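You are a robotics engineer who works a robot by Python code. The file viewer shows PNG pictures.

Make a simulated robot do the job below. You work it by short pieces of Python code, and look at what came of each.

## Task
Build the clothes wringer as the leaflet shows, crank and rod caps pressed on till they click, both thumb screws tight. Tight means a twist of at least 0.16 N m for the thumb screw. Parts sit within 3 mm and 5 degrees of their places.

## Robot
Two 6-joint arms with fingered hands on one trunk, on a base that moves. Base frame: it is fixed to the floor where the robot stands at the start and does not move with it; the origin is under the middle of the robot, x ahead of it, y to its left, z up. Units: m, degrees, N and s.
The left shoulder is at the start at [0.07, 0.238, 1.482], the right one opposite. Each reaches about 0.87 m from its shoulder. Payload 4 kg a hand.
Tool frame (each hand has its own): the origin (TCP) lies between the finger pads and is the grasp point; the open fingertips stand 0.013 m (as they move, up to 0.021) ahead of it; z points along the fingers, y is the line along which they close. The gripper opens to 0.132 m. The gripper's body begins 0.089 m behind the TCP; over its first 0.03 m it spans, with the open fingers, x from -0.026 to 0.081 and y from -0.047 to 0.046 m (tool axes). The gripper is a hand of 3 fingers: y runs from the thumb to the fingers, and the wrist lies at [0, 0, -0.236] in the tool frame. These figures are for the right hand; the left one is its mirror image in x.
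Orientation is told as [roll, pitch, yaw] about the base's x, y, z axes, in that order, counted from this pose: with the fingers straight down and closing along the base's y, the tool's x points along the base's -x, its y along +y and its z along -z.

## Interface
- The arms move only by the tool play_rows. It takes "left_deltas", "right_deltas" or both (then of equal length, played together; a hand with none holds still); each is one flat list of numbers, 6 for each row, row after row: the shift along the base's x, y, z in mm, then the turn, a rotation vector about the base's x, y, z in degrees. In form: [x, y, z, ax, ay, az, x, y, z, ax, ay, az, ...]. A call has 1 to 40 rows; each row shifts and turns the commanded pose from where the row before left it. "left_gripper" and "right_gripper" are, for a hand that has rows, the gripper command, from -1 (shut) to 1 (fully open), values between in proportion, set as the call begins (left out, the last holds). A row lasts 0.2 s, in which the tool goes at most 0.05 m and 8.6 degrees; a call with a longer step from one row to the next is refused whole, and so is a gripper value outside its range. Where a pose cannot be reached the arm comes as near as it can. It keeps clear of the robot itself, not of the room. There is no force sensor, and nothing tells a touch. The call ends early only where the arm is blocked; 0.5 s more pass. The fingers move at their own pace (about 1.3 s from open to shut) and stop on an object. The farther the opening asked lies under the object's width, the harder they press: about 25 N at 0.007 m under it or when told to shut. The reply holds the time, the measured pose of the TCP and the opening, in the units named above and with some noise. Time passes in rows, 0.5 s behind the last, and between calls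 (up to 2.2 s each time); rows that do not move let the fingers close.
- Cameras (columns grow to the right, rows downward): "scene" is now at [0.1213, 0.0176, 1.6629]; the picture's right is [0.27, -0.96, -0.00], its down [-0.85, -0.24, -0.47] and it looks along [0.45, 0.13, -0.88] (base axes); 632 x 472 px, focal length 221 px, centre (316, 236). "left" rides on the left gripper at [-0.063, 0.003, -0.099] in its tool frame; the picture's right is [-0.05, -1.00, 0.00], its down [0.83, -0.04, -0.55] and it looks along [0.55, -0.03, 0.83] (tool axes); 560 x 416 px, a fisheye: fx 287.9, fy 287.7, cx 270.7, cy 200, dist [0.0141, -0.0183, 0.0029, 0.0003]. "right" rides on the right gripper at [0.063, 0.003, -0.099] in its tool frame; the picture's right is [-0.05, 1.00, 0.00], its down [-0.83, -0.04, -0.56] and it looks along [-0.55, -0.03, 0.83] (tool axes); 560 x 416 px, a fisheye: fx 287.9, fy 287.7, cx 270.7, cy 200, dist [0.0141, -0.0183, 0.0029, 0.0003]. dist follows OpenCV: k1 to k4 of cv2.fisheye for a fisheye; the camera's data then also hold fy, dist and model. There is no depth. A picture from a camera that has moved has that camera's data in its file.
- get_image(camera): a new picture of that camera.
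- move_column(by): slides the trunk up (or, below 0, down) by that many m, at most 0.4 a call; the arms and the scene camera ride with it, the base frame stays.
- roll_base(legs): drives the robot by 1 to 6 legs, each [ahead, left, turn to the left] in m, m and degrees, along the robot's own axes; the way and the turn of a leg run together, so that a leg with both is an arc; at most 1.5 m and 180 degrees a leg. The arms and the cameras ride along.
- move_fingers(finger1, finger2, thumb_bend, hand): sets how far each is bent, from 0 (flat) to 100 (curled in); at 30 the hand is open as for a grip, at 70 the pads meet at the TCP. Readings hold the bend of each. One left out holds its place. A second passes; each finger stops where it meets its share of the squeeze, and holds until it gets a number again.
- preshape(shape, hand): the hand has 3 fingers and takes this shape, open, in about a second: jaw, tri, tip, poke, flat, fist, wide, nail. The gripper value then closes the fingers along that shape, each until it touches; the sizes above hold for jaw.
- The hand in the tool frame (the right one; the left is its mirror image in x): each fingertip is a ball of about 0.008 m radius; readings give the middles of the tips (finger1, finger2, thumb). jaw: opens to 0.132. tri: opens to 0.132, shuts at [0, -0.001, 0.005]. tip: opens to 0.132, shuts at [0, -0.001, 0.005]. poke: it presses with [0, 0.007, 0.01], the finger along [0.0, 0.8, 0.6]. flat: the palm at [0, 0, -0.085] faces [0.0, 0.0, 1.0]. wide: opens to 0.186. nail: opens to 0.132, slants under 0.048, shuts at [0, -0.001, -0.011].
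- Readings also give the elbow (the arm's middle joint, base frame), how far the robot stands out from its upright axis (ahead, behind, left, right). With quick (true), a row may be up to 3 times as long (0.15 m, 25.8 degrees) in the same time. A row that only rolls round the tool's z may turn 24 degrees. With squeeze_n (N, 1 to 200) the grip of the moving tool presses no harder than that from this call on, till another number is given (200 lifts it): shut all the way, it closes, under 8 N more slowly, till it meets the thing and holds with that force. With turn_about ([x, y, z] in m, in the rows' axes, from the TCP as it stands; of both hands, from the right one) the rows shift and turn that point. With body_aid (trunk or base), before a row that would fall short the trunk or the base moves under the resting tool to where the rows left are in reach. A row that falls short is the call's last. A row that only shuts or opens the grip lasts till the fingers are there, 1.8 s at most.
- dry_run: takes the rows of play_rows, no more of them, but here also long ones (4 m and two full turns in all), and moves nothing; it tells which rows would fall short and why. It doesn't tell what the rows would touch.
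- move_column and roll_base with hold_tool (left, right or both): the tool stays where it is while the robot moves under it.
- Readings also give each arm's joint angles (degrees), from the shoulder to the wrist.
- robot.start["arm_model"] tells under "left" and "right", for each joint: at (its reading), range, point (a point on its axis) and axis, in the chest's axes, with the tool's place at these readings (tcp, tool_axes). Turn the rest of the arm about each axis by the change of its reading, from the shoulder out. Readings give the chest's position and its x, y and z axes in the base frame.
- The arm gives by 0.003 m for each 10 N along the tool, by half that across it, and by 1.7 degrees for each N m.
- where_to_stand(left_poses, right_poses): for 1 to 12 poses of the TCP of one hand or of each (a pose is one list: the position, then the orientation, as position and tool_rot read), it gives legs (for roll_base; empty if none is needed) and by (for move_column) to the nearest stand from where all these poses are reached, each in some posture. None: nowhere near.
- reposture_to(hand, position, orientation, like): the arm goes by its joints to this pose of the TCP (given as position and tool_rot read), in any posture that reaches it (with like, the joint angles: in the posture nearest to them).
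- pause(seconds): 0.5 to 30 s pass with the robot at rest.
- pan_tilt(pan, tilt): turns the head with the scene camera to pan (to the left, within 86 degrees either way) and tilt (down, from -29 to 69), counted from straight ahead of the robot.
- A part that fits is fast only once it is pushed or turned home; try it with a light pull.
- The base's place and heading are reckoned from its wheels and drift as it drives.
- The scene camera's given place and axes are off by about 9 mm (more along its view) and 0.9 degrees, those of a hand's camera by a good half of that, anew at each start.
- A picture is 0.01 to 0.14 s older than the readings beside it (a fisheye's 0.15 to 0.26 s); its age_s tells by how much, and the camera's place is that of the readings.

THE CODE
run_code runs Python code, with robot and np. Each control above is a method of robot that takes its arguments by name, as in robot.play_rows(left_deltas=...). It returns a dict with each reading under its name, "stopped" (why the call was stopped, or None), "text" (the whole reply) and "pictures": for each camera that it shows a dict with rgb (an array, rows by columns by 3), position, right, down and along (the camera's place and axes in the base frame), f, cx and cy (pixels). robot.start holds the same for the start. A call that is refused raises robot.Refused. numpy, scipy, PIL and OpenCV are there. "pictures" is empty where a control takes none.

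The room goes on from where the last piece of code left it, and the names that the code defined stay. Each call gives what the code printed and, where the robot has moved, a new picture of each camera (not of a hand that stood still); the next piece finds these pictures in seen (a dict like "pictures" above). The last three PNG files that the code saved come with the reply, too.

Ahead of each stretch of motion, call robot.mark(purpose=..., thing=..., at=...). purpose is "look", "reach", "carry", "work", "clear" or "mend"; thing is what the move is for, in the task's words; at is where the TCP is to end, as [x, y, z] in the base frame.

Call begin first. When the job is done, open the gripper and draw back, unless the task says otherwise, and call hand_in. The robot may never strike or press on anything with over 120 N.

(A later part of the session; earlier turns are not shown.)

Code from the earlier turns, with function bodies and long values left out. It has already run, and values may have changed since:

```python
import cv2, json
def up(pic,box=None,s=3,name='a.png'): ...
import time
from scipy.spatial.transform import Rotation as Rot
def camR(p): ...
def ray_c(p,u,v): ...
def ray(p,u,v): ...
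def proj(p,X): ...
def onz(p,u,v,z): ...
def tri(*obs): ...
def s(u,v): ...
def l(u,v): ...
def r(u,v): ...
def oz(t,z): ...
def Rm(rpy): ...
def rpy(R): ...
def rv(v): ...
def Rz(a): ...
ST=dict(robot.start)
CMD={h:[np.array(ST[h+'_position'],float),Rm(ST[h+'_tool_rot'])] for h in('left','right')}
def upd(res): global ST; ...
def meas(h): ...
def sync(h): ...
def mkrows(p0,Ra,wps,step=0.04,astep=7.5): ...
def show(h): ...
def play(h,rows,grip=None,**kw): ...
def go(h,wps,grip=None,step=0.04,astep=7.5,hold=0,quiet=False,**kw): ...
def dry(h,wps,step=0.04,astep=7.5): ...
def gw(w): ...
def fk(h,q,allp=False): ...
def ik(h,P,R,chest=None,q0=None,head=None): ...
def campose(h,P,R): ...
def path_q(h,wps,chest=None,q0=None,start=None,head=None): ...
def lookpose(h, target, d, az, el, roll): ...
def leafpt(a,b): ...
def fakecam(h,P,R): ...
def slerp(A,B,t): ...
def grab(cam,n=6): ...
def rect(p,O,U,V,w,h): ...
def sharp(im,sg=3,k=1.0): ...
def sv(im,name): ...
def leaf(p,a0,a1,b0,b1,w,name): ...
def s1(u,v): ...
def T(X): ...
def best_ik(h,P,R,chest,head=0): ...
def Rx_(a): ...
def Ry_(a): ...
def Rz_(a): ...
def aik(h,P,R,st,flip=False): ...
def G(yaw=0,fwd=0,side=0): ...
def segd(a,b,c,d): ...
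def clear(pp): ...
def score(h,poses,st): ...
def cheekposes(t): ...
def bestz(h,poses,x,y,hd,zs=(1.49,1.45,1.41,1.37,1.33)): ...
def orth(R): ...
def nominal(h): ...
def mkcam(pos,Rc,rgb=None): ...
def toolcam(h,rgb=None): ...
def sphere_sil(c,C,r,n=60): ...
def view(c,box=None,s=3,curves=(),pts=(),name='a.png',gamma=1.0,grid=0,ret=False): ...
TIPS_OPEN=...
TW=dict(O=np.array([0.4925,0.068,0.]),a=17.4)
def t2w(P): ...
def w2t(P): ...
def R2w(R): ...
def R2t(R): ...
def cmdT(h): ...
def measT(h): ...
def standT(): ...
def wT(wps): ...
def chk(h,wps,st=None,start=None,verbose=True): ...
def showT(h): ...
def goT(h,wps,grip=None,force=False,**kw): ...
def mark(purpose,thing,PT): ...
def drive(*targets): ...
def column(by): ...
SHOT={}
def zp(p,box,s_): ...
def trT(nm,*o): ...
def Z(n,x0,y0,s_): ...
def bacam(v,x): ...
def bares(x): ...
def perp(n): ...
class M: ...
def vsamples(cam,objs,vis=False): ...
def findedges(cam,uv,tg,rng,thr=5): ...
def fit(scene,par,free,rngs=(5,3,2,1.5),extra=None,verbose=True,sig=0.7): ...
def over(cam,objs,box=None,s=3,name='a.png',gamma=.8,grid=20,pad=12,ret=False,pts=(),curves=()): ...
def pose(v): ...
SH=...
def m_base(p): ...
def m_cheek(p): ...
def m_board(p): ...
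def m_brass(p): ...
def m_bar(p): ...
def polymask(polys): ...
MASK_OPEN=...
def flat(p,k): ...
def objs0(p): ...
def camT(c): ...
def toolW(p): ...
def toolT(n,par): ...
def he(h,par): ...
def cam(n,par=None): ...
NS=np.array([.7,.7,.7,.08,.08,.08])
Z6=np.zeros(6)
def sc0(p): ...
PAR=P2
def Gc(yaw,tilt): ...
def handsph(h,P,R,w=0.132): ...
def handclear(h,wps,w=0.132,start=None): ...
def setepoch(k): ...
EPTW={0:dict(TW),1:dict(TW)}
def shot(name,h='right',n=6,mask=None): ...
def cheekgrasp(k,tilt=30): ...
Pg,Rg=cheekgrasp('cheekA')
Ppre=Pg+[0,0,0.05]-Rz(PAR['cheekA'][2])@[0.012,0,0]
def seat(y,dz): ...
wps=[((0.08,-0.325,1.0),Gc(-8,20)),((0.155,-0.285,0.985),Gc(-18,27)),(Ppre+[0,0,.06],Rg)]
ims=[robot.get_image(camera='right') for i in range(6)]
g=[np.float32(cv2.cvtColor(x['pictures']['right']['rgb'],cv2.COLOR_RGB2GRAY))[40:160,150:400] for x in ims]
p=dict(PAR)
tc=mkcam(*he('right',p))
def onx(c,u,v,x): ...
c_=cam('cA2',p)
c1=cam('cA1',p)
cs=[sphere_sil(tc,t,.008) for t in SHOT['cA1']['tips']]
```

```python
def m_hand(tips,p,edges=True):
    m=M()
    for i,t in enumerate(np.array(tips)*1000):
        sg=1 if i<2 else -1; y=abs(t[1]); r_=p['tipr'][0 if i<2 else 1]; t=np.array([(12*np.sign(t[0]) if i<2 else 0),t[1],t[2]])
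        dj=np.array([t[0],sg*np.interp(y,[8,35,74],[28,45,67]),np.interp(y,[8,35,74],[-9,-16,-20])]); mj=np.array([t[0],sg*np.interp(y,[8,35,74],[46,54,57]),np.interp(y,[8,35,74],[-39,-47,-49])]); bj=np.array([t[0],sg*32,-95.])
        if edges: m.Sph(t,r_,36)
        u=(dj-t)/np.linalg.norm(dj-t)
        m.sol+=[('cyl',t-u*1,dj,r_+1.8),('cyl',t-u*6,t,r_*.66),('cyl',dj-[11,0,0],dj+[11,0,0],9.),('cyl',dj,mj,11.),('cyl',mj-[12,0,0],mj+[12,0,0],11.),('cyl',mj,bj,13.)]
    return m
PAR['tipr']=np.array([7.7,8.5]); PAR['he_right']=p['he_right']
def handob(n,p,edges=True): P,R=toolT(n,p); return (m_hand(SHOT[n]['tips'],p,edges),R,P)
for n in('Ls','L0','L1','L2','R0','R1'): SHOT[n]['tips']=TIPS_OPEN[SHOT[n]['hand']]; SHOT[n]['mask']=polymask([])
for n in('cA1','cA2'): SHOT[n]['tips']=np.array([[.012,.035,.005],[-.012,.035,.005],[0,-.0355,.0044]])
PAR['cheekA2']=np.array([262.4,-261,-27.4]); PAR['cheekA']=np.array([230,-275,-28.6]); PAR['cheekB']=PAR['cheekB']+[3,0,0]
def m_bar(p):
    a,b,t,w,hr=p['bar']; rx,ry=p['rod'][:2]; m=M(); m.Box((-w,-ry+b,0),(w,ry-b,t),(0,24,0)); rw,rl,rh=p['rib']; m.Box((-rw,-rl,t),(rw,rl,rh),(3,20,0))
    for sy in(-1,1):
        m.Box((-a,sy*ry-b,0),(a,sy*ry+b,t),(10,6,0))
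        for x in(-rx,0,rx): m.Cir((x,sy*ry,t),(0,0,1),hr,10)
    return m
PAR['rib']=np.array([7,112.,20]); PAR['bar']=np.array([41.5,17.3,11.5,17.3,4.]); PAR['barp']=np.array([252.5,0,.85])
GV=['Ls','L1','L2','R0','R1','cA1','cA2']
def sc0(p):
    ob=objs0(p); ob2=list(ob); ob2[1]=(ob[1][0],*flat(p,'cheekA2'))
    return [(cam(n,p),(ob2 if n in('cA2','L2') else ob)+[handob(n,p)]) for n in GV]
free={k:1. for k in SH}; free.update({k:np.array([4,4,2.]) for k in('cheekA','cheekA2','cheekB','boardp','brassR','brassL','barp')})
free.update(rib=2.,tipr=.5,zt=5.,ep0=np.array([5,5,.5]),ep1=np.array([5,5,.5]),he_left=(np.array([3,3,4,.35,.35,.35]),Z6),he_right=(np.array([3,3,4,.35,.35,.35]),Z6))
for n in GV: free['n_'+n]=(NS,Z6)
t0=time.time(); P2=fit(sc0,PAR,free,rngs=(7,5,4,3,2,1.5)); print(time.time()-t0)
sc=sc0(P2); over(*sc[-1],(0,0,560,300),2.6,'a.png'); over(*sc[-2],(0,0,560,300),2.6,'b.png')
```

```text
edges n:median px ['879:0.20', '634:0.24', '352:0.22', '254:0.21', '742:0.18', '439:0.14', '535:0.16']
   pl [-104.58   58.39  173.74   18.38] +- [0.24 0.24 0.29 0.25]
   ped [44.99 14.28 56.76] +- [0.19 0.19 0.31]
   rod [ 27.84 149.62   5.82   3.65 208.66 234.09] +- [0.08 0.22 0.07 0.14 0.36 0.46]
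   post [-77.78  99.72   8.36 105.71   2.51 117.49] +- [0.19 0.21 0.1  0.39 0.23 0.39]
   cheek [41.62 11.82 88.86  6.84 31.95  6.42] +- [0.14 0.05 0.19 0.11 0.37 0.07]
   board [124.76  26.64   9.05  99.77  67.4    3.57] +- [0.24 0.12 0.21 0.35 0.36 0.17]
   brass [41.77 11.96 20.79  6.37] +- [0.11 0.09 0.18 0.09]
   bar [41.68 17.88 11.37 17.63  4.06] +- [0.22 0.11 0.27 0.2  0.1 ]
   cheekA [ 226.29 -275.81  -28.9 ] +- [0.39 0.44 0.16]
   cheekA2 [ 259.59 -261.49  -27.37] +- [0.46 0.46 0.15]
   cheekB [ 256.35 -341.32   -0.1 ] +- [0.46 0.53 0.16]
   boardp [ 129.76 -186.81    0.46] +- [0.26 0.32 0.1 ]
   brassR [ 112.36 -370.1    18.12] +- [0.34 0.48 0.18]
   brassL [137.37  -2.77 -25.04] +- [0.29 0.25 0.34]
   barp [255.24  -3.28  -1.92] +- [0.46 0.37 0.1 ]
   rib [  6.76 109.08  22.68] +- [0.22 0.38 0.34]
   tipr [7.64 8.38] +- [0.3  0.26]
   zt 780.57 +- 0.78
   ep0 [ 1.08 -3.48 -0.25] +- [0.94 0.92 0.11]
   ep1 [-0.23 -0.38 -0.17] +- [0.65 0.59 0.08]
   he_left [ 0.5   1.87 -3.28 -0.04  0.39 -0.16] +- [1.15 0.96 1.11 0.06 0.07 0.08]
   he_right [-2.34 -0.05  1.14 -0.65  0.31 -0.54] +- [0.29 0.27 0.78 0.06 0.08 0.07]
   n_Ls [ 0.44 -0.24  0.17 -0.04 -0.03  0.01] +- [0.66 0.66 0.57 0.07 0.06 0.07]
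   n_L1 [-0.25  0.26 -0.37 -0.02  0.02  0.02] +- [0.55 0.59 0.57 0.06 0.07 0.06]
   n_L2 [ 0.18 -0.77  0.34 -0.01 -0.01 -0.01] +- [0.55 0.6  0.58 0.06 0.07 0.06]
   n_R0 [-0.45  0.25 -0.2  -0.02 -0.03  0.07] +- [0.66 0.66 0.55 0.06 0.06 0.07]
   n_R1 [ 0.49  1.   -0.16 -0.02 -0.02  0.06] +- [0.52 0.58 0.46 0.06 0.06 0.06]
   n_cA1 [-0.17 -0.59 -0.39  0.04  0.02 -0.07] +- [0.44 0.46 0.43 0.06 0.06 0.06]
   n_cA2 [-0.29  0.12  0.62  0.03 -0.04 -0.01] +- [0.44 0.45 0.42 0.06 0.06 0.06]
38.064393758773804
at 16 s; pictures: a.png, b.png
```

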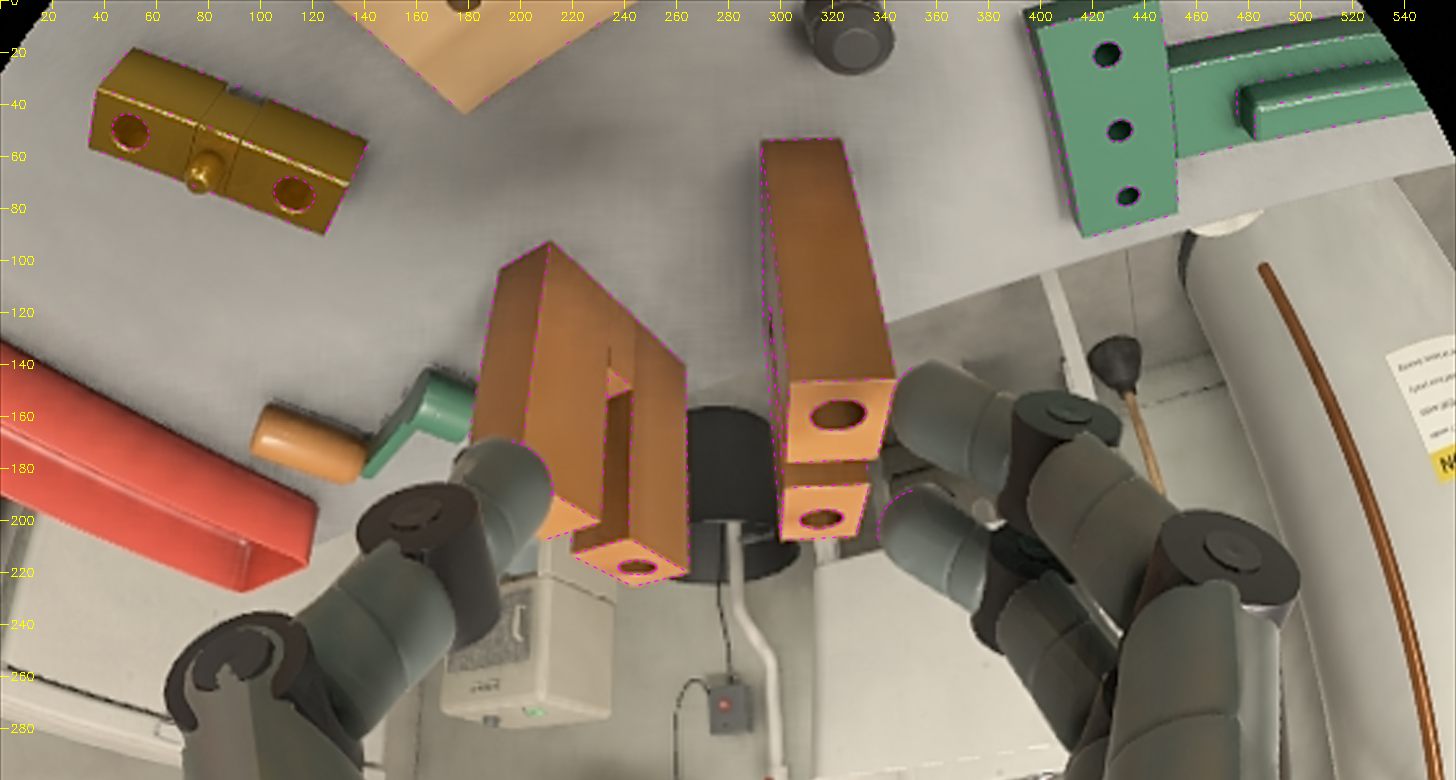

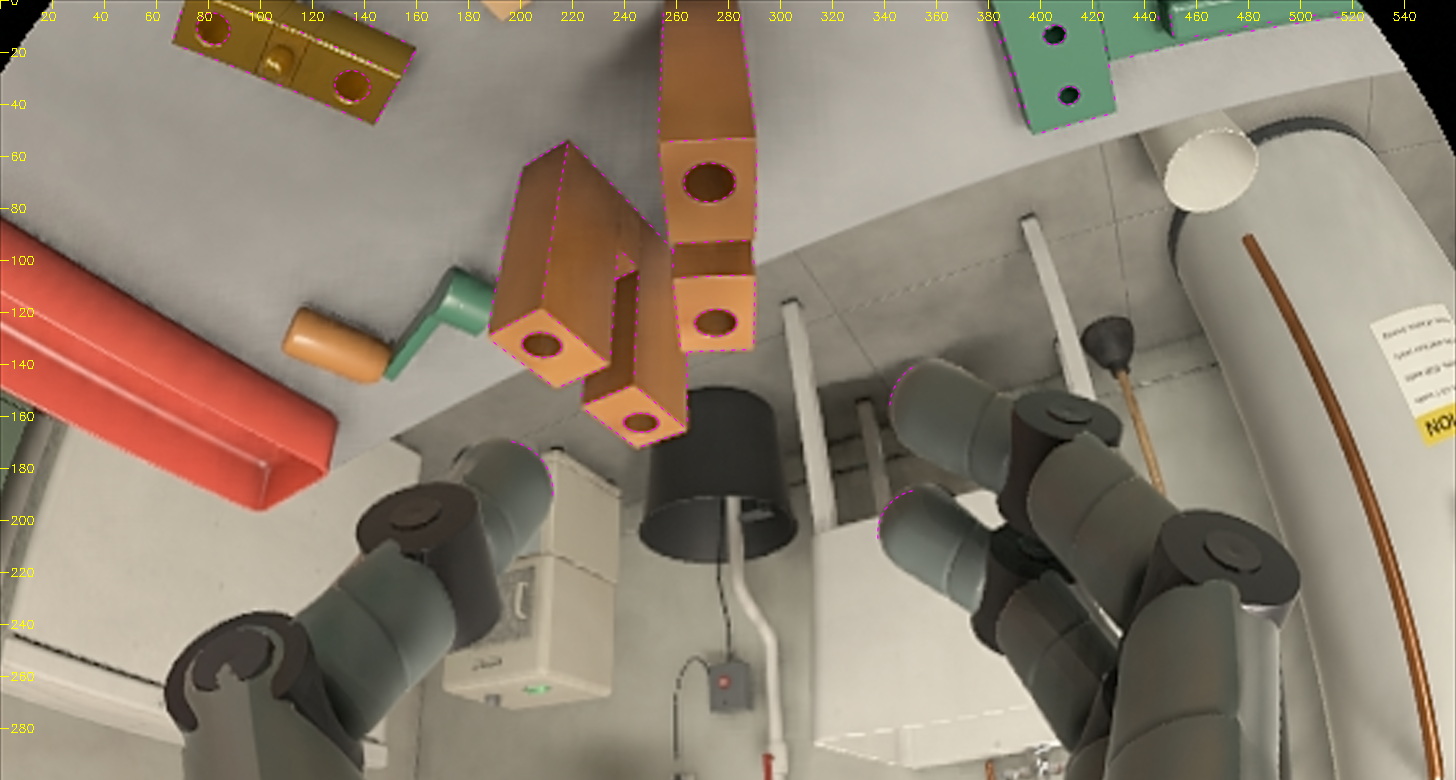

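```python
PAR=P2; setepoch(1); PAR['cheekA']=PAR['cheekA2'].copy()
def resync(n):
    """take the picture-based pose of shot n as the commanded pose at that time"""
    p=SHOT[n]; h=p['hand']; P,R=toolT(n,PAR); dR=CMD[h][1]@p['cmd'][1].T; dp=CMD[h][0]-p['cmd'][0]
    new=[t2w(P)+dp,dR@R2w(R)]; print('resync',np.round((new[0]-CMD[h][0])*1000,1),np.round(np.degrees(Rot.from_matrix(new[1]@CMD[h][1].T).as_rotvec()),2))
    p['cmd']=[t2w(P),R2w(R)]; CMD[h]=new
resync('cA2')
def cheekgrasp(k,tilt=30):
    Ro,to=flat(PAR,k); R=Gc(PAR[k][2],tilt); return to+Ro@np.array([-0.0245,0,0.070])-0.005*R[:,2],R
Pg,Rg=cheekgrasp('cheekA'); print(Pg)
st=standT(); print(aik('right',Pg,Rg,(st[0],st[1],st[2],st[3]-.05))[:2],clear(aik('right',Pg,Rg,(st[0],st[1],st[2],st[3]-.05))[2]))
mark('reach','side cheek',Pg)
goT('right',[(Pg+[0,0,0.05],Rg)],step=0.025)
column(-0.05)
```

```text
resync [-2.   0.5  2. ] [ 0.13 -0.06 -0.1 ]
[ 0.2356 -0.2491  0.8549]
(array([ 41.2064,   8.291 ,  36.501 ,  -7.2225, -50.5999, -62.6284]), np.float64(14.501000022836898)) 0.026708269924369824
rows 2 min margin 14.5 at row 1 [ 41.   8.  37.  -7. -51. -63.] end q [ 41.   8.  37.  -7. -51. -63.] rod clearance 0.064 max joint step 14
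right T pos [ 0.2352 -0.2468  0.9038] err mm [-0.5  2.3 -1.1] deg [-0.1  0.3 -0.5] w 0.0541 bend [54.0, 54.0, 53.0] q [38.9, 7.8, 0.0, 40.6, -7.6, -52.5, -62.2] t 17.1
column -0.05 -0.05
left T pos [-0.112   0.5359  0.9115] err mm [5.4 2.  1.5] deg [ 0.  -0.2 -0.2] w 0.132 bend [30.0, 30.0, 30.0] q [-14.5, 50.5, 0.0, 112.6, 48.2, -90.1, -162.6] t 18.3
right T pos [ 0.236  -0.2467  0.8539] err mm [ 0.4  2.3 -1. ] deg [-0.1  0.3 -0.5] w 0.0541 bend [54.0, 54.0, 53.0] q [38.8, 7.9, 0.0, 41.0, -7.5, -52.8, -62.3] t 18.3
at 18 s; pictures: scene, right, left
```

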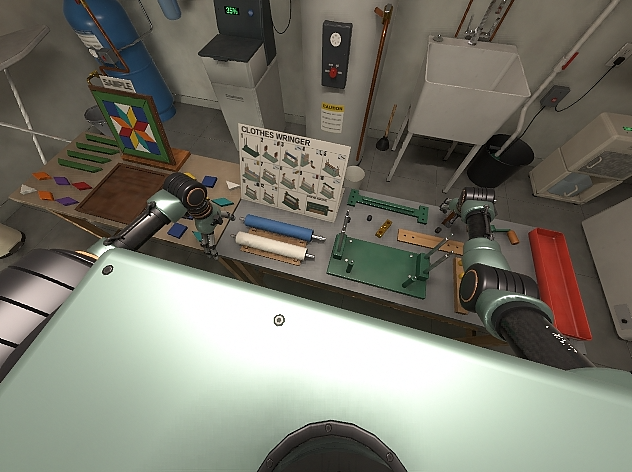

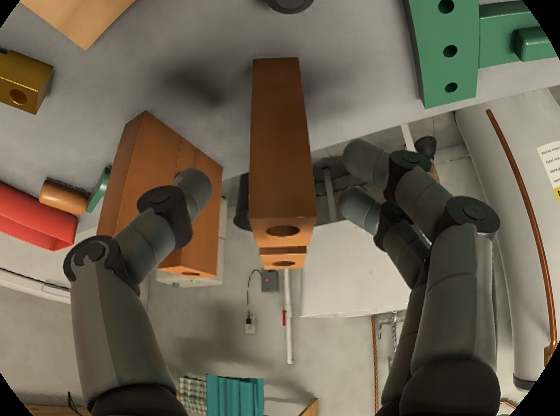

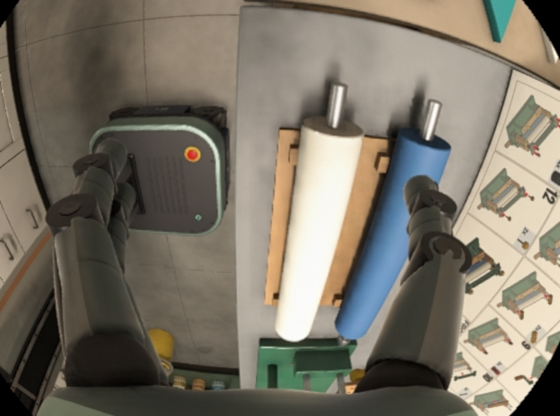

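```python
def loc(n,objf,free=None,ns=(1.,1.,1.,.15,.15,.15),rngs=(5,3,2,1.5),verbose=True):
    """fit the tool pose of shot n (and the named free parameters) to the models"""
    fr={'n_'+n:(np.array(ns),Z6)}; fr.update(free or {})
    scn=lambda p:[(cam(n,p),objf(p)+[handob(n,p,False)])]
    p=fit(scn,PAR,fr,rngs,verbose=verbose); PAR.update(p); return scn(PAR)[0]
shot('cA3'); shot('L3','left')
v=loc('cA3',objs0); over(*v,(0,0,560,300),2.6)
P,R=toolT('cA3',PAR); Ro,to=flat(PAR,'cheekA'); print('ball centre in cheek frame',Ro.T@(P+.005*R[:,2]-to)*1000,rpy(Ro.T@R))
```

```text
edges n:median px ['276:0.23']
   n_cA3 [-0.65 -0.96 -0.32  0.03 -0.02  0.02] +- [0.1  0.11 0.06 0.05 0.06 0.05]
ball centre in cheek frame [-25.1082   1.3868  68.3909] [ -0.23   -29.8623  -0.2605]
at 18 s; pictures: a.png
```

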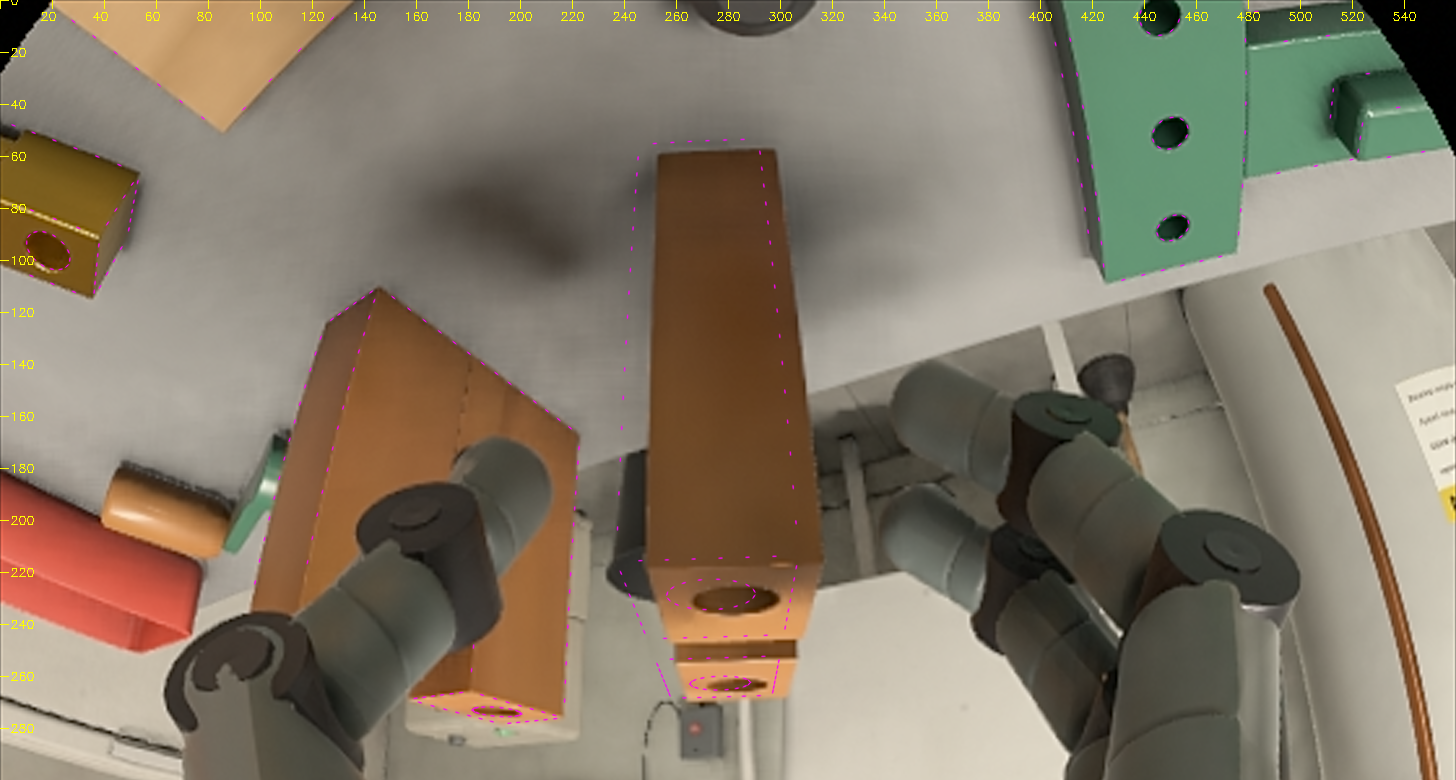

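```python
PAR['cheekA']=PAR['cheekA']+[4.5,2,0.2]
v=loc('cA3',objs0,dict(cheekA=np.array([4,4,2.])),rngs=(8,5,3,2,1.5)); over(*v,(0,0,560,300),2.6)
P,R=toolT('cA3',PAR); Ro,to=flat(PAR,'cheekA'); print('ball centre in cheek frame',Ro.T@(P+.005*R[:,2]-to)*1000,rpy(Ro.T@R))
```

```text
edges n:median px ['357:0.18']
   n_cA3 [-0.67 -1.   -0.32  0.04 -0.05  0.04] +- [0.09 0.11 0.06 0.05 0.05 0.05]
   cheekA [ 263.72 -259.59  -27.25] +- [0.17 0.15 0.12]
ball centre in cheek frame [-27.8986  -2.1865  68.3881] [ -0.2047 -29.8822  -0.3818]
at 18 s; pictures: a.png
```

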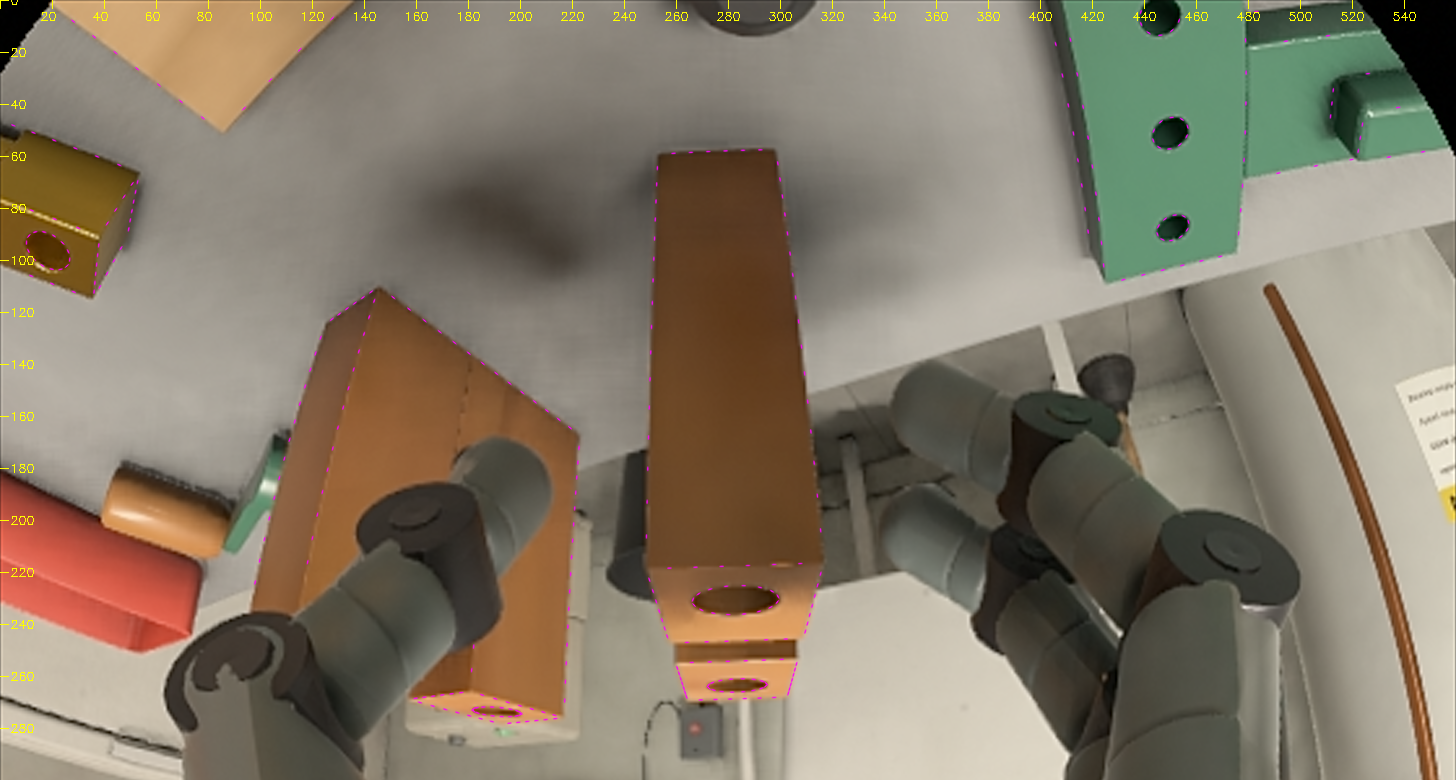

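```python
resync('cA3'); Pg,Rg=cheekgrasp('cheekA')
goT('right',[(Pg,Rg)])
def grip(h,w,n=1,**kw):
    res=play(h,[[0]*6]*n,-1 if w is None else gw(w),**kw); showT(h); print('tips',ST[h+'_fingertips']); return res
grip('right',None,squeeze_n=20)
shot('cA4')
mark('carry','side cheek',seat(-.1496,0)[0])
column(0.12)
```

```text
resync [-0.3  1.5 -1.6] [-0.15  0.15 -0.36]
rows 1 min margin 11.8 at row 0 [ 43.   8.  34.  -8. -49. -62.] end q [ 43.   8.  34.  -8. -49. -62.] rod clearance 0.029 max joint step 0
right T pos [ 0.2395 -0.2451  0.8551] err mm [-0.2  2.1  0.2] deg [ 0.  -0.1  0. ] w 0.0541 bend [54.0, 54.0, 53.0] q [39.4, 7.8, 0.0, 40.1, -7.3, -52.0, -62.7] t 18.8
right T pos [ 0.2399 -0.2448  0.8546] err mm [ 0.2  2.4 -0.3] deg [ 0.1 -0.   0. ] w 0.0195 bend [64.0, 64.0, 64.0] q [39.5, 7.8, 0.0, 39.8, -7.3, -51.8, -62.8] t 21.0
tips [[0.0122, 0.017, 0.0045], [-0.0117, 0.0165, 0.0049], [0.0002, -0.0175, 0.0048]]
column 0.12 0.12
left T pos [-0.1105  0.5351  1.0316] err mm [6.8 1.2 1.6] deg [ 0.  -0.2 -0.2] w 0.132 bend [30.0, 30.0, 30.0] q [-14.4, 50.6, 0.0, 112.7, 48.3, -90.3, -162.5] t 23.0
right T pos [ 0.2406 -0.246   0.9739] err mm [ 0.9  1.2 -1. ] deg [ 0.1 -0.   0. ] w 0.0195 bend [64.0, 64.0, 64.0] q [39.3, 7.8, 0.0, 40.5, -7.2, -52.4, -62.8] t 23.0
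at 23 s; pictures: scene, right, left
```

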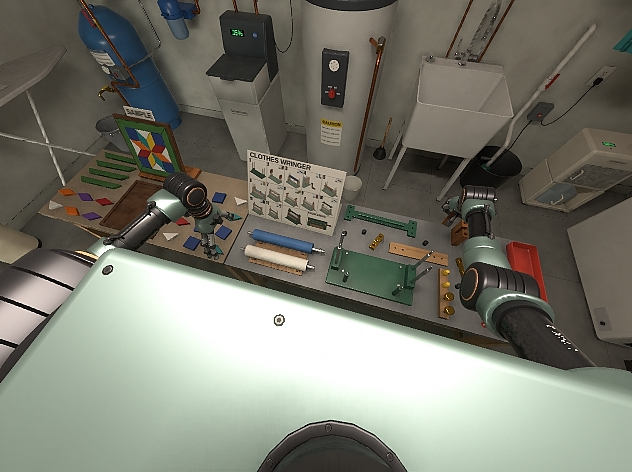

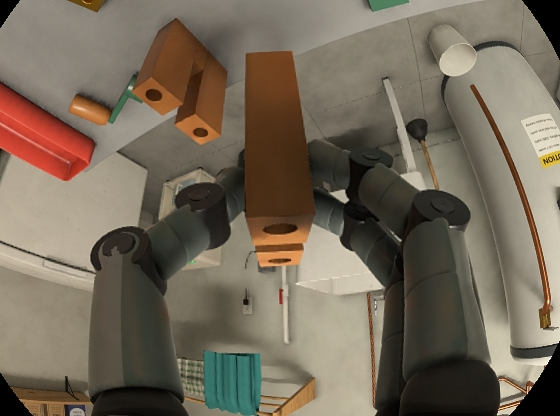

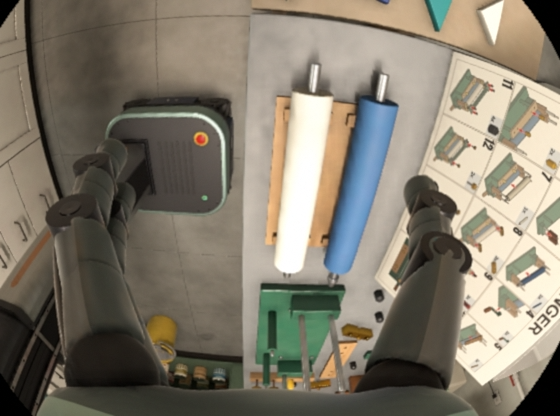

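```python
HELD={}
def sethold(h,P,R,Ro,to): HELD[h]=(R.T@Ro,R.T@(to-P)); PAR['hd_'+h]=np.zeros(6)
def inhand(h,p): Rh,th=HELD[h]; d=p['hd_'+h]; return Rh@rv(d[3:]),th+Rh@d[:3]/1000
def heldpose(n,p):
    P,R=toolT(n,p); Rh,th=inhand(SHOT[n]['hand'],p); return R@Rh,P+R@th
def toolfor(h,Ro,to):
    Rh,th=inhand(h,PAR); R=Ro@Rh.T; return to-R@th,R
def report(n):
    Ro,to=heldpose(n,PAR); print('held at mm',np.round((to-[0,0,PAR['zt']/1000])*1000,2),'rot',np.round(Rot.from_matrix(Ro).as_euler('xyz',degrees=True),2)); return Ro,to
sethold('right',Pg,Rg,*flat(PAR,'cheekA'))
def ob_c(n,held='cheekA'):
    def f(p):
        o=objs0(p); i=1 if held=='cheekA' else 2; o[i]=(o[i][0],*heldpose(n,p)); return o
    return f
HS=np.array([2,2,2,2,2,2.])
v=loc('cA4',ob_c('cA4'),dict(hd_right=HS)); report('cA4'); print(PAR['cheekA'])
shot('cA5'); v=loc('cA5',ob_c('cA5'),dict(hd_right=HS)); report('cA5'); over(*v,(60,0,460,300),3.5)
```

```text
edges n:median px ['325:0.19']
   n_cA4 [-0.97 -1.62 -0.15  0.02 -0.09 -0.02] +- [0.11 0.13 0.07 0.06 0.06 0.05]
   hd_right [-0.26 -1.1   1.67 -1.18  0.33 -0.51] +- [0.24 0.2  0.1  0.14 0.11 0.14]
held at mm [ 262.74 -259.43    0.54] rot [ -1.09   0.19 -27.77]
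[ 263.7156 -259.5878  -27.2457]
edges n:median px ['311:0.12']
   n_cA5 [-2.79 -0.61 -1.61  0.03  0.07 -0.06] +- [0.33 0.37 0.28 0.1  0.1  0.08]
   hd_right [-1.36 -1.57  1.32 -1.52  1.27 -0.64] +- [0.22 0.17 0.09 0.11 0.1  0.13]
held at mm [ 260.77 -259.37  119.54] rot [ -1.47   1.25 -27.94]
at 23 s; pictures: a.png
```

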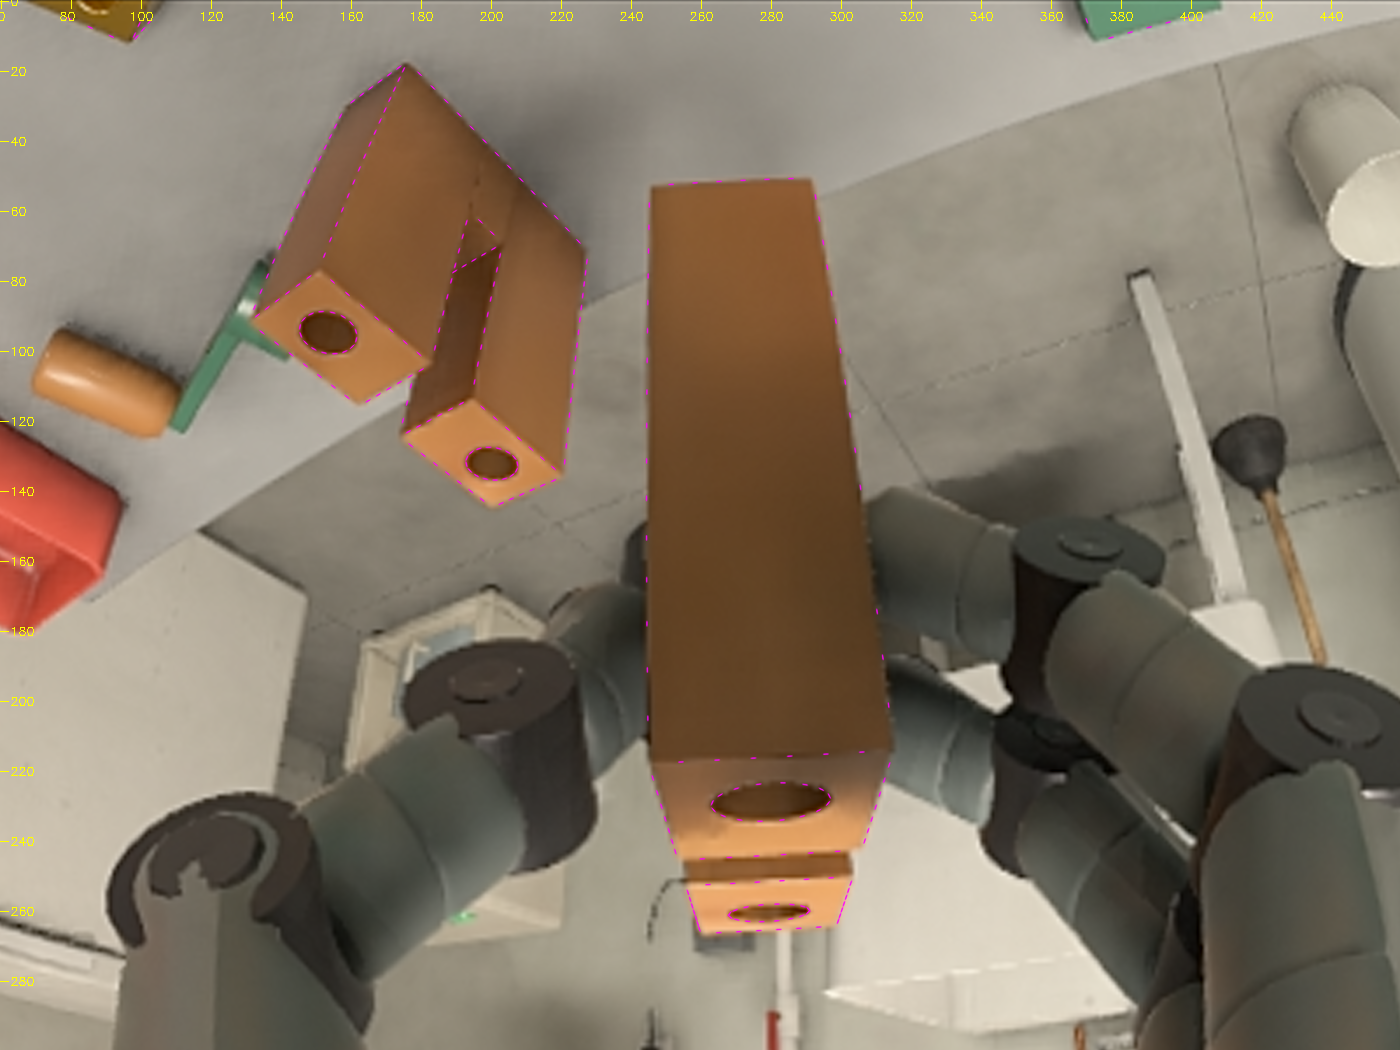

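```python
resync('cA5')
ZT=PAR['zt']/1000; RY=PAR['rod'][1]/1000
def at(x,y,z): return np.array([x/1000,y/1000,PAR['zt']/1000+z/1000])
Pi,Ri=toolfor('right',np.eye(3),at(0,-RY*1000,246))
P_,R_c=cmdT('right')
wps=[((0.19,-0.228,1.06),slerp(R_c,Ri,.3)),((0.10,-0.19,Pi[2]+.012),slerp(R_c,Ri,.7)),(Pi+[0.02,0,0.008],Ri),(Pi,Ri,0.012)]
handclear('right',wps,0.025)
goT('right',wps,step=0.035)
```

```text
resync [-1.3  0.6 -1.8] [ 0.06 -0.02 -0.04]
hand-rod clearance (np.float64(0.0599), 5, array([-0.027, -0.15 ,  1.099]))
rows 11 min margin 13.1 at row 10 [-13.  19. 131.  15. -85. -77.] end q [-13.  19. 131.  15. -85. -77.] rod clearance 0.150 max joint step 13
right T pos [-0.0273 -0.1504  1.1016] err mm [ 0.  -0.1  2.6] deg [-0.1 -0.2  0.1] w 0.0196 bend [65.0, 64.0, 64.0] q [-14.0, 19.3, 0.0, 132.4, 14.9, -84.9, -76.9] t 26.1
at 26 s; pictures: scene, right
```

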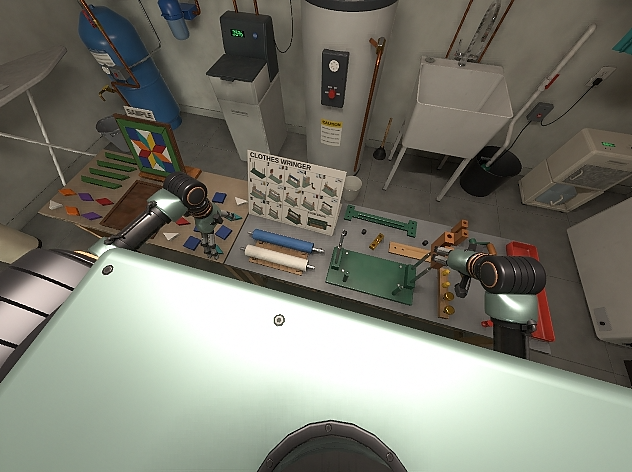

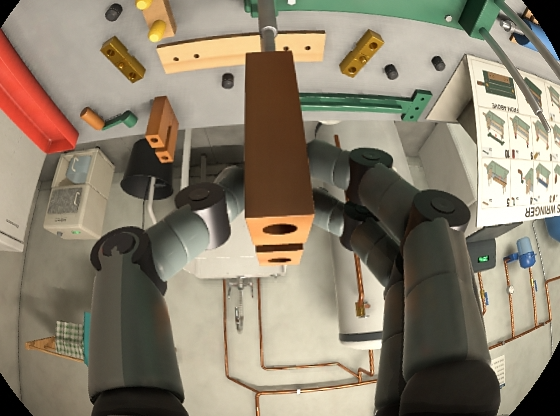

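```python
shot('cA6'); v=loc('cA6',ob_c('cA6'),dict(hd_right=HS)); report('cA6'); over(*v,(0,0,560,300),2.6)
```

```text
edges n:median px ['961:0.18']
   n_cA6 [ 0.17 -0.7  -0.94  0.07 -0.06 -0.03] +- [0.19 0.15 0.22 0.02 0.04 0.02]
   hd_right [-1.59 -1.58  1.2  -1.46  1.5  -0.59] +- [0.24 0.17 0.1  0.11 0.1  0.13]
held at mm [   0.67 -150.29  247.37] rot [ 0.06 -0.05  0.15]
at 26 s; pictures: a.png
```

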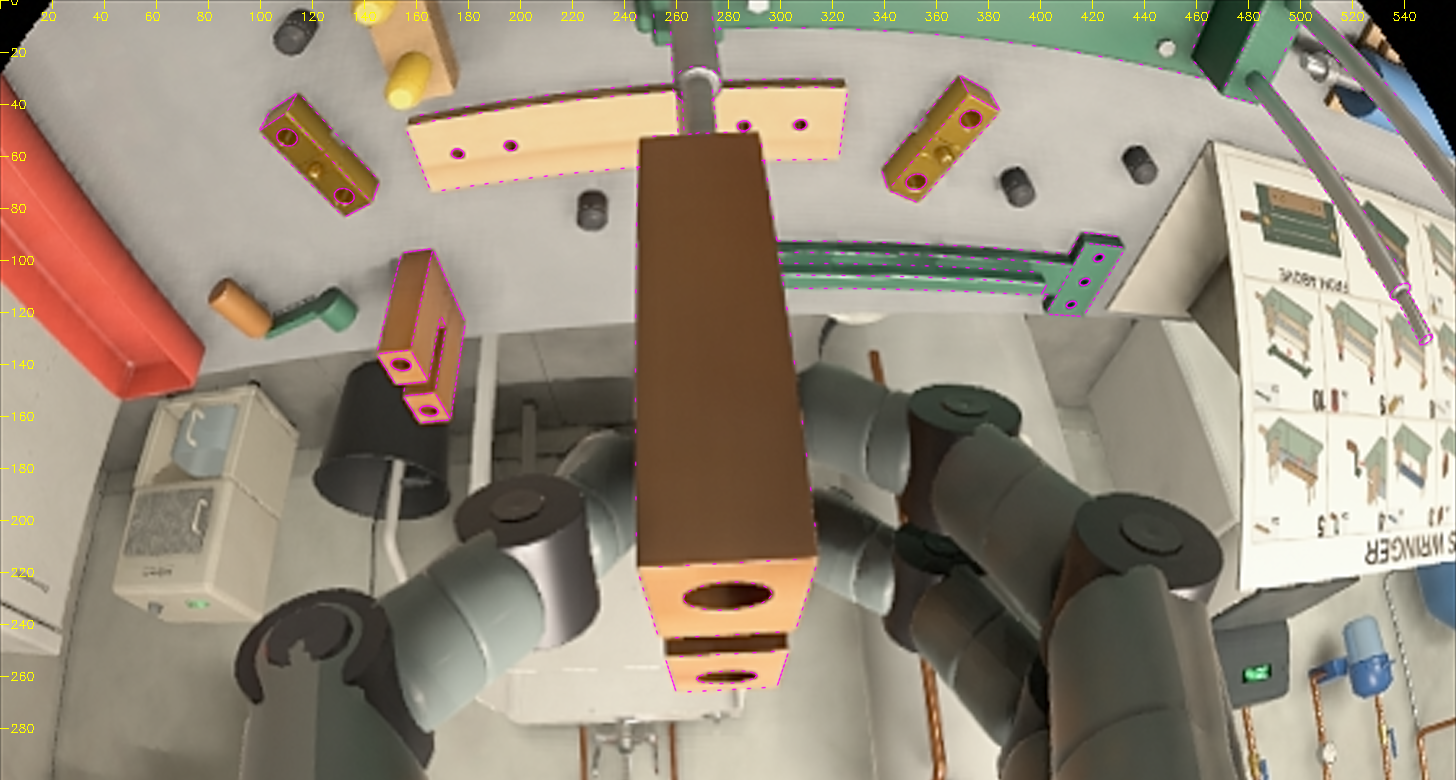

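```python
def place(h,Ro,to,step=0.01,hold=1,pre=(),**kw):
    wps=[toolfor(h,Ro,t)+(step,) for t in list(pre)+[to]]
    return goT(h,wps,hold=hold,**kw)
resync('cA6'); I3=np.eye(3); RYm=PAR['rod'][1]
place('right',I3,at(0,-RYm,214),pre=[at(0,-RYm,240)])
shot('cA7'); v=loc('cA7',ob_c('cA7'),dict(hd_right=HS)); report('cA7'); over(*v,(0,0,560,300),2.6)
```

```text
resync [ 0.7 -0.5  1.4] [ 0.08 -0.27  0.1 ]
rows 4 min margin 13.8 at row 0 [-14.  18. 130.  14. -83. -78.] end q [-15.  16. 127.  12. -79. -80.] rod clearance 0.227 max joint step 2
right T pos [-0.0261 -0.1499  1.0674] err mm [1.3 0.3 0.4] deg [0.  0.2 0.2] w 0.0196 bend [65.0, 64.0, 64.0] q [-16.2, 16.7, 0.0, 128.1, 12.9, -79.1, -79.5] t 27.4
edges n:median px ['916:0.17']
   n_cA7 [-0.64 -1.8   0.06  0.07 -0.06 -0.04] +- [0.21 0.16 0.25 0.02 0.05 0.02]
   hd_right [-1.49 -1.63  1.24 -1.47  1.43 -0.64] +- [0.23 0.17 0.1  0.11 0.1  0.13]
held at mm [   0.98 -150.71  214.82] rot [ 0.06 -0.    0.13]
at 27 s; pictures: scene, right, a.png
```

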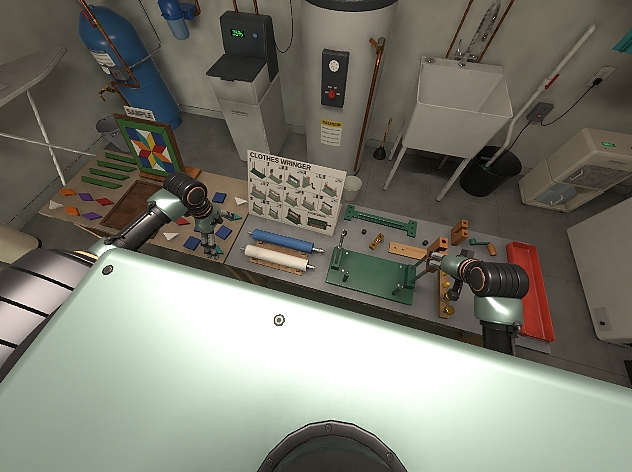

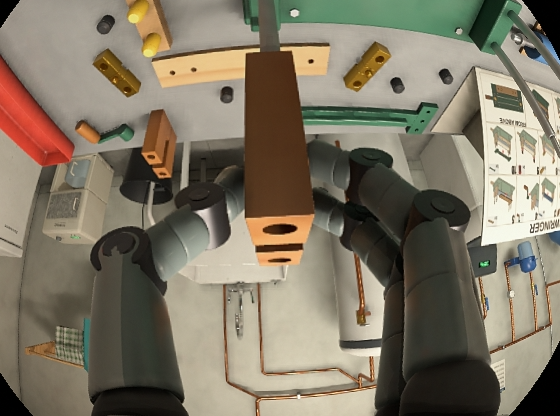

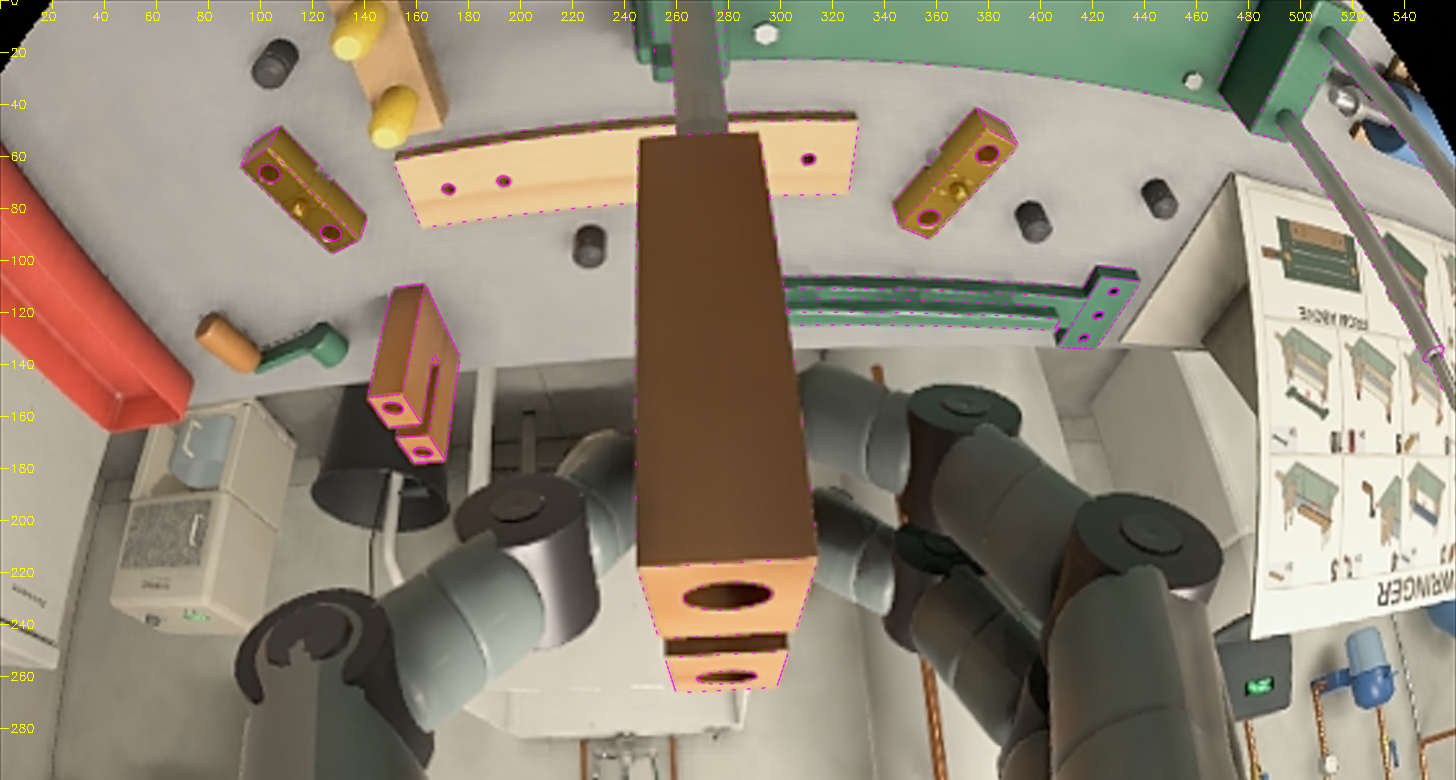

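```python
resync('cA7')
place('right',I3,at(0,-RYm,199),pre=[at(0,-RYm,212)],step=0.005)
shot('cA8'); v=loc('cA8',ob_c('cA8'),dict(hd_right=HS)); report('cA8')
```

```text
resync [ 1.3 -0.9  0.8] [0.05 0.09 0.19]
rows 4 min margin 17.5 at row 0 [-15.  16. 126.  12. -78. -80.] end q [-16.  15. 125.  12. -76. -81.] rod clearance 0.214 max joint step 1
right T pos [-0.0268 -0.1492  1.0534] err mm [0.6 1.  1.4] deg [-0.   0.1 -0.3] w 0.0198 bend [65.0, 64.0, 64.0] q [-16.9, 14.6, 0.0, 126.0, 11.2, -76.8, -80.8] t 28.5
edges n:median px ['887:0.18']
   n_cA8 [-0.14 -1.22  0.72  0.07 -0.01 -0.15] +- [0.21 0.16 0.25 0.02 0.05 0.02]
   hd_right [-2.41 -1.49  0.97 -1.4   2.09 -0.5 ] +- [0.24 0.16 0.1  0.11 0.1  0.12]
held at mm [  -0.54 -149.66  200.6 ] rot [ 0.08  0.74 -0.24]
at 29 s; pictures: scene, right
```

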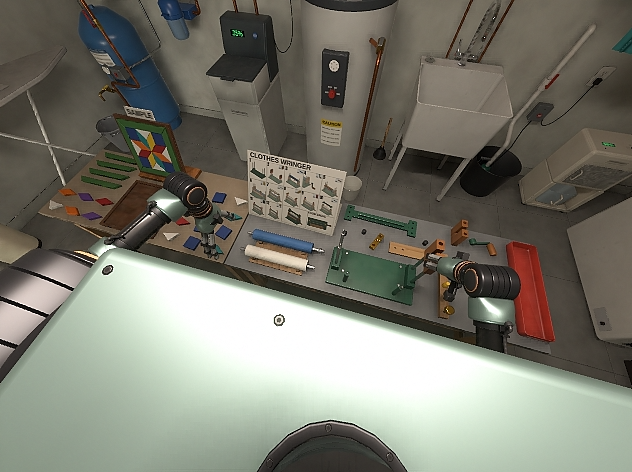

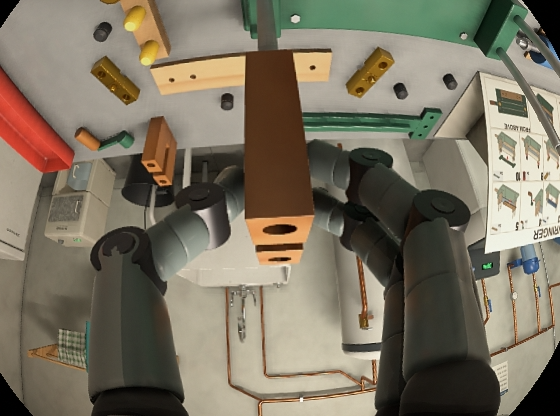

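```python
resync('cA8')
place('right',I3,at(0,-RYm,120),step=0.016)
shot('cA9'); v=loc('cA9',ob_c('cA9'),dict(hd_right=HS)); Ro,to=report('cA9')
if abs(to[2]-at(0,0,120)[2])<0.003:
    resync('cA9'); place('right',I3,at(0,-RYm,57.0),pre=[at(0,-RYm,66)],step=0.016)
    shot('cA10'); v=loc('cA10',ob_c('cA10'),dict(hd_right=HS)); report('cA10')
over(*v,(0,0,560,300),2.6)
```

```text
resync [0.5 0.1 1.9] [-0.01  0.08 -0.39]
rows 6 min margin 21.2 at row 0 [-16.  14. 123.  11. -74. -81.] end q [-18.  11. 112.   9. -61. -85.] rod clearance 0.147 max joint step 3
right T pos [-0.0293 -0.1482  0.9711] err mm [-2.   2.  -1.9] deg [0.2 0.1 0.3] w 0.0199 bend [65.0, 65.0, 64.0] q [-19.1, 10.3, 0.0, 112.8, 9.1, -61.2, -85.9] t 30.1
edges n:median px ['687:0.21']
   n_cA9 [-0.33 -1.29  1.01  0.03 -0.19 -0.11] +- [0.16 0.08 0.1  0.02 0.03 0.02]
   hd_right [-1.81 -2.1   1.13 -1.64  1.74 -0.77] +- [0.24 0.18 0.12 0.12 0.13 0.13]
held at mm [  -1.12 -148.96  119.48] rot [-0.06 -0.45 -0.04]
resync [-2.   0.4 -0.7] [ 0.19 -0.05  0.23]
rows 5 min margin 31.5 at row 4 [-16.   8.  99.   9. -51. -89.] end q [-16.   8.  99.   9. -51. -89.] rod clearance 0.103 max joint step 3
right T pos [-0.0282 -0.1481  0.9125] err mm [-0.8  1.9  2.5] deg [-0.4 -0.5 -0.2] w 0.0201 bend [65.0, 65.0, 64.0] q [-17.4, 7.9, 0.0, 100.8, 8.4, -51.2, -88.9] t 31.5
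edges n:median px ['457:0.24']
   n_cA10 [-0.06 -0.62 -0.21  0.22 -0.03 -0.01] +- [0.11 0.07 0.15 0.02 0.04 0.03]
   hd_right [-2.53 -2.09  1.62 -1.59  1.94 -0.73] +- [0.23 0.19 0.18 0.13 0.17 0.15]
held at mm [  -0.28 -149.     59.75] rot [-0.12 -0.29 -0.08]
at 32 s; pictures: scene, right, a.png
```

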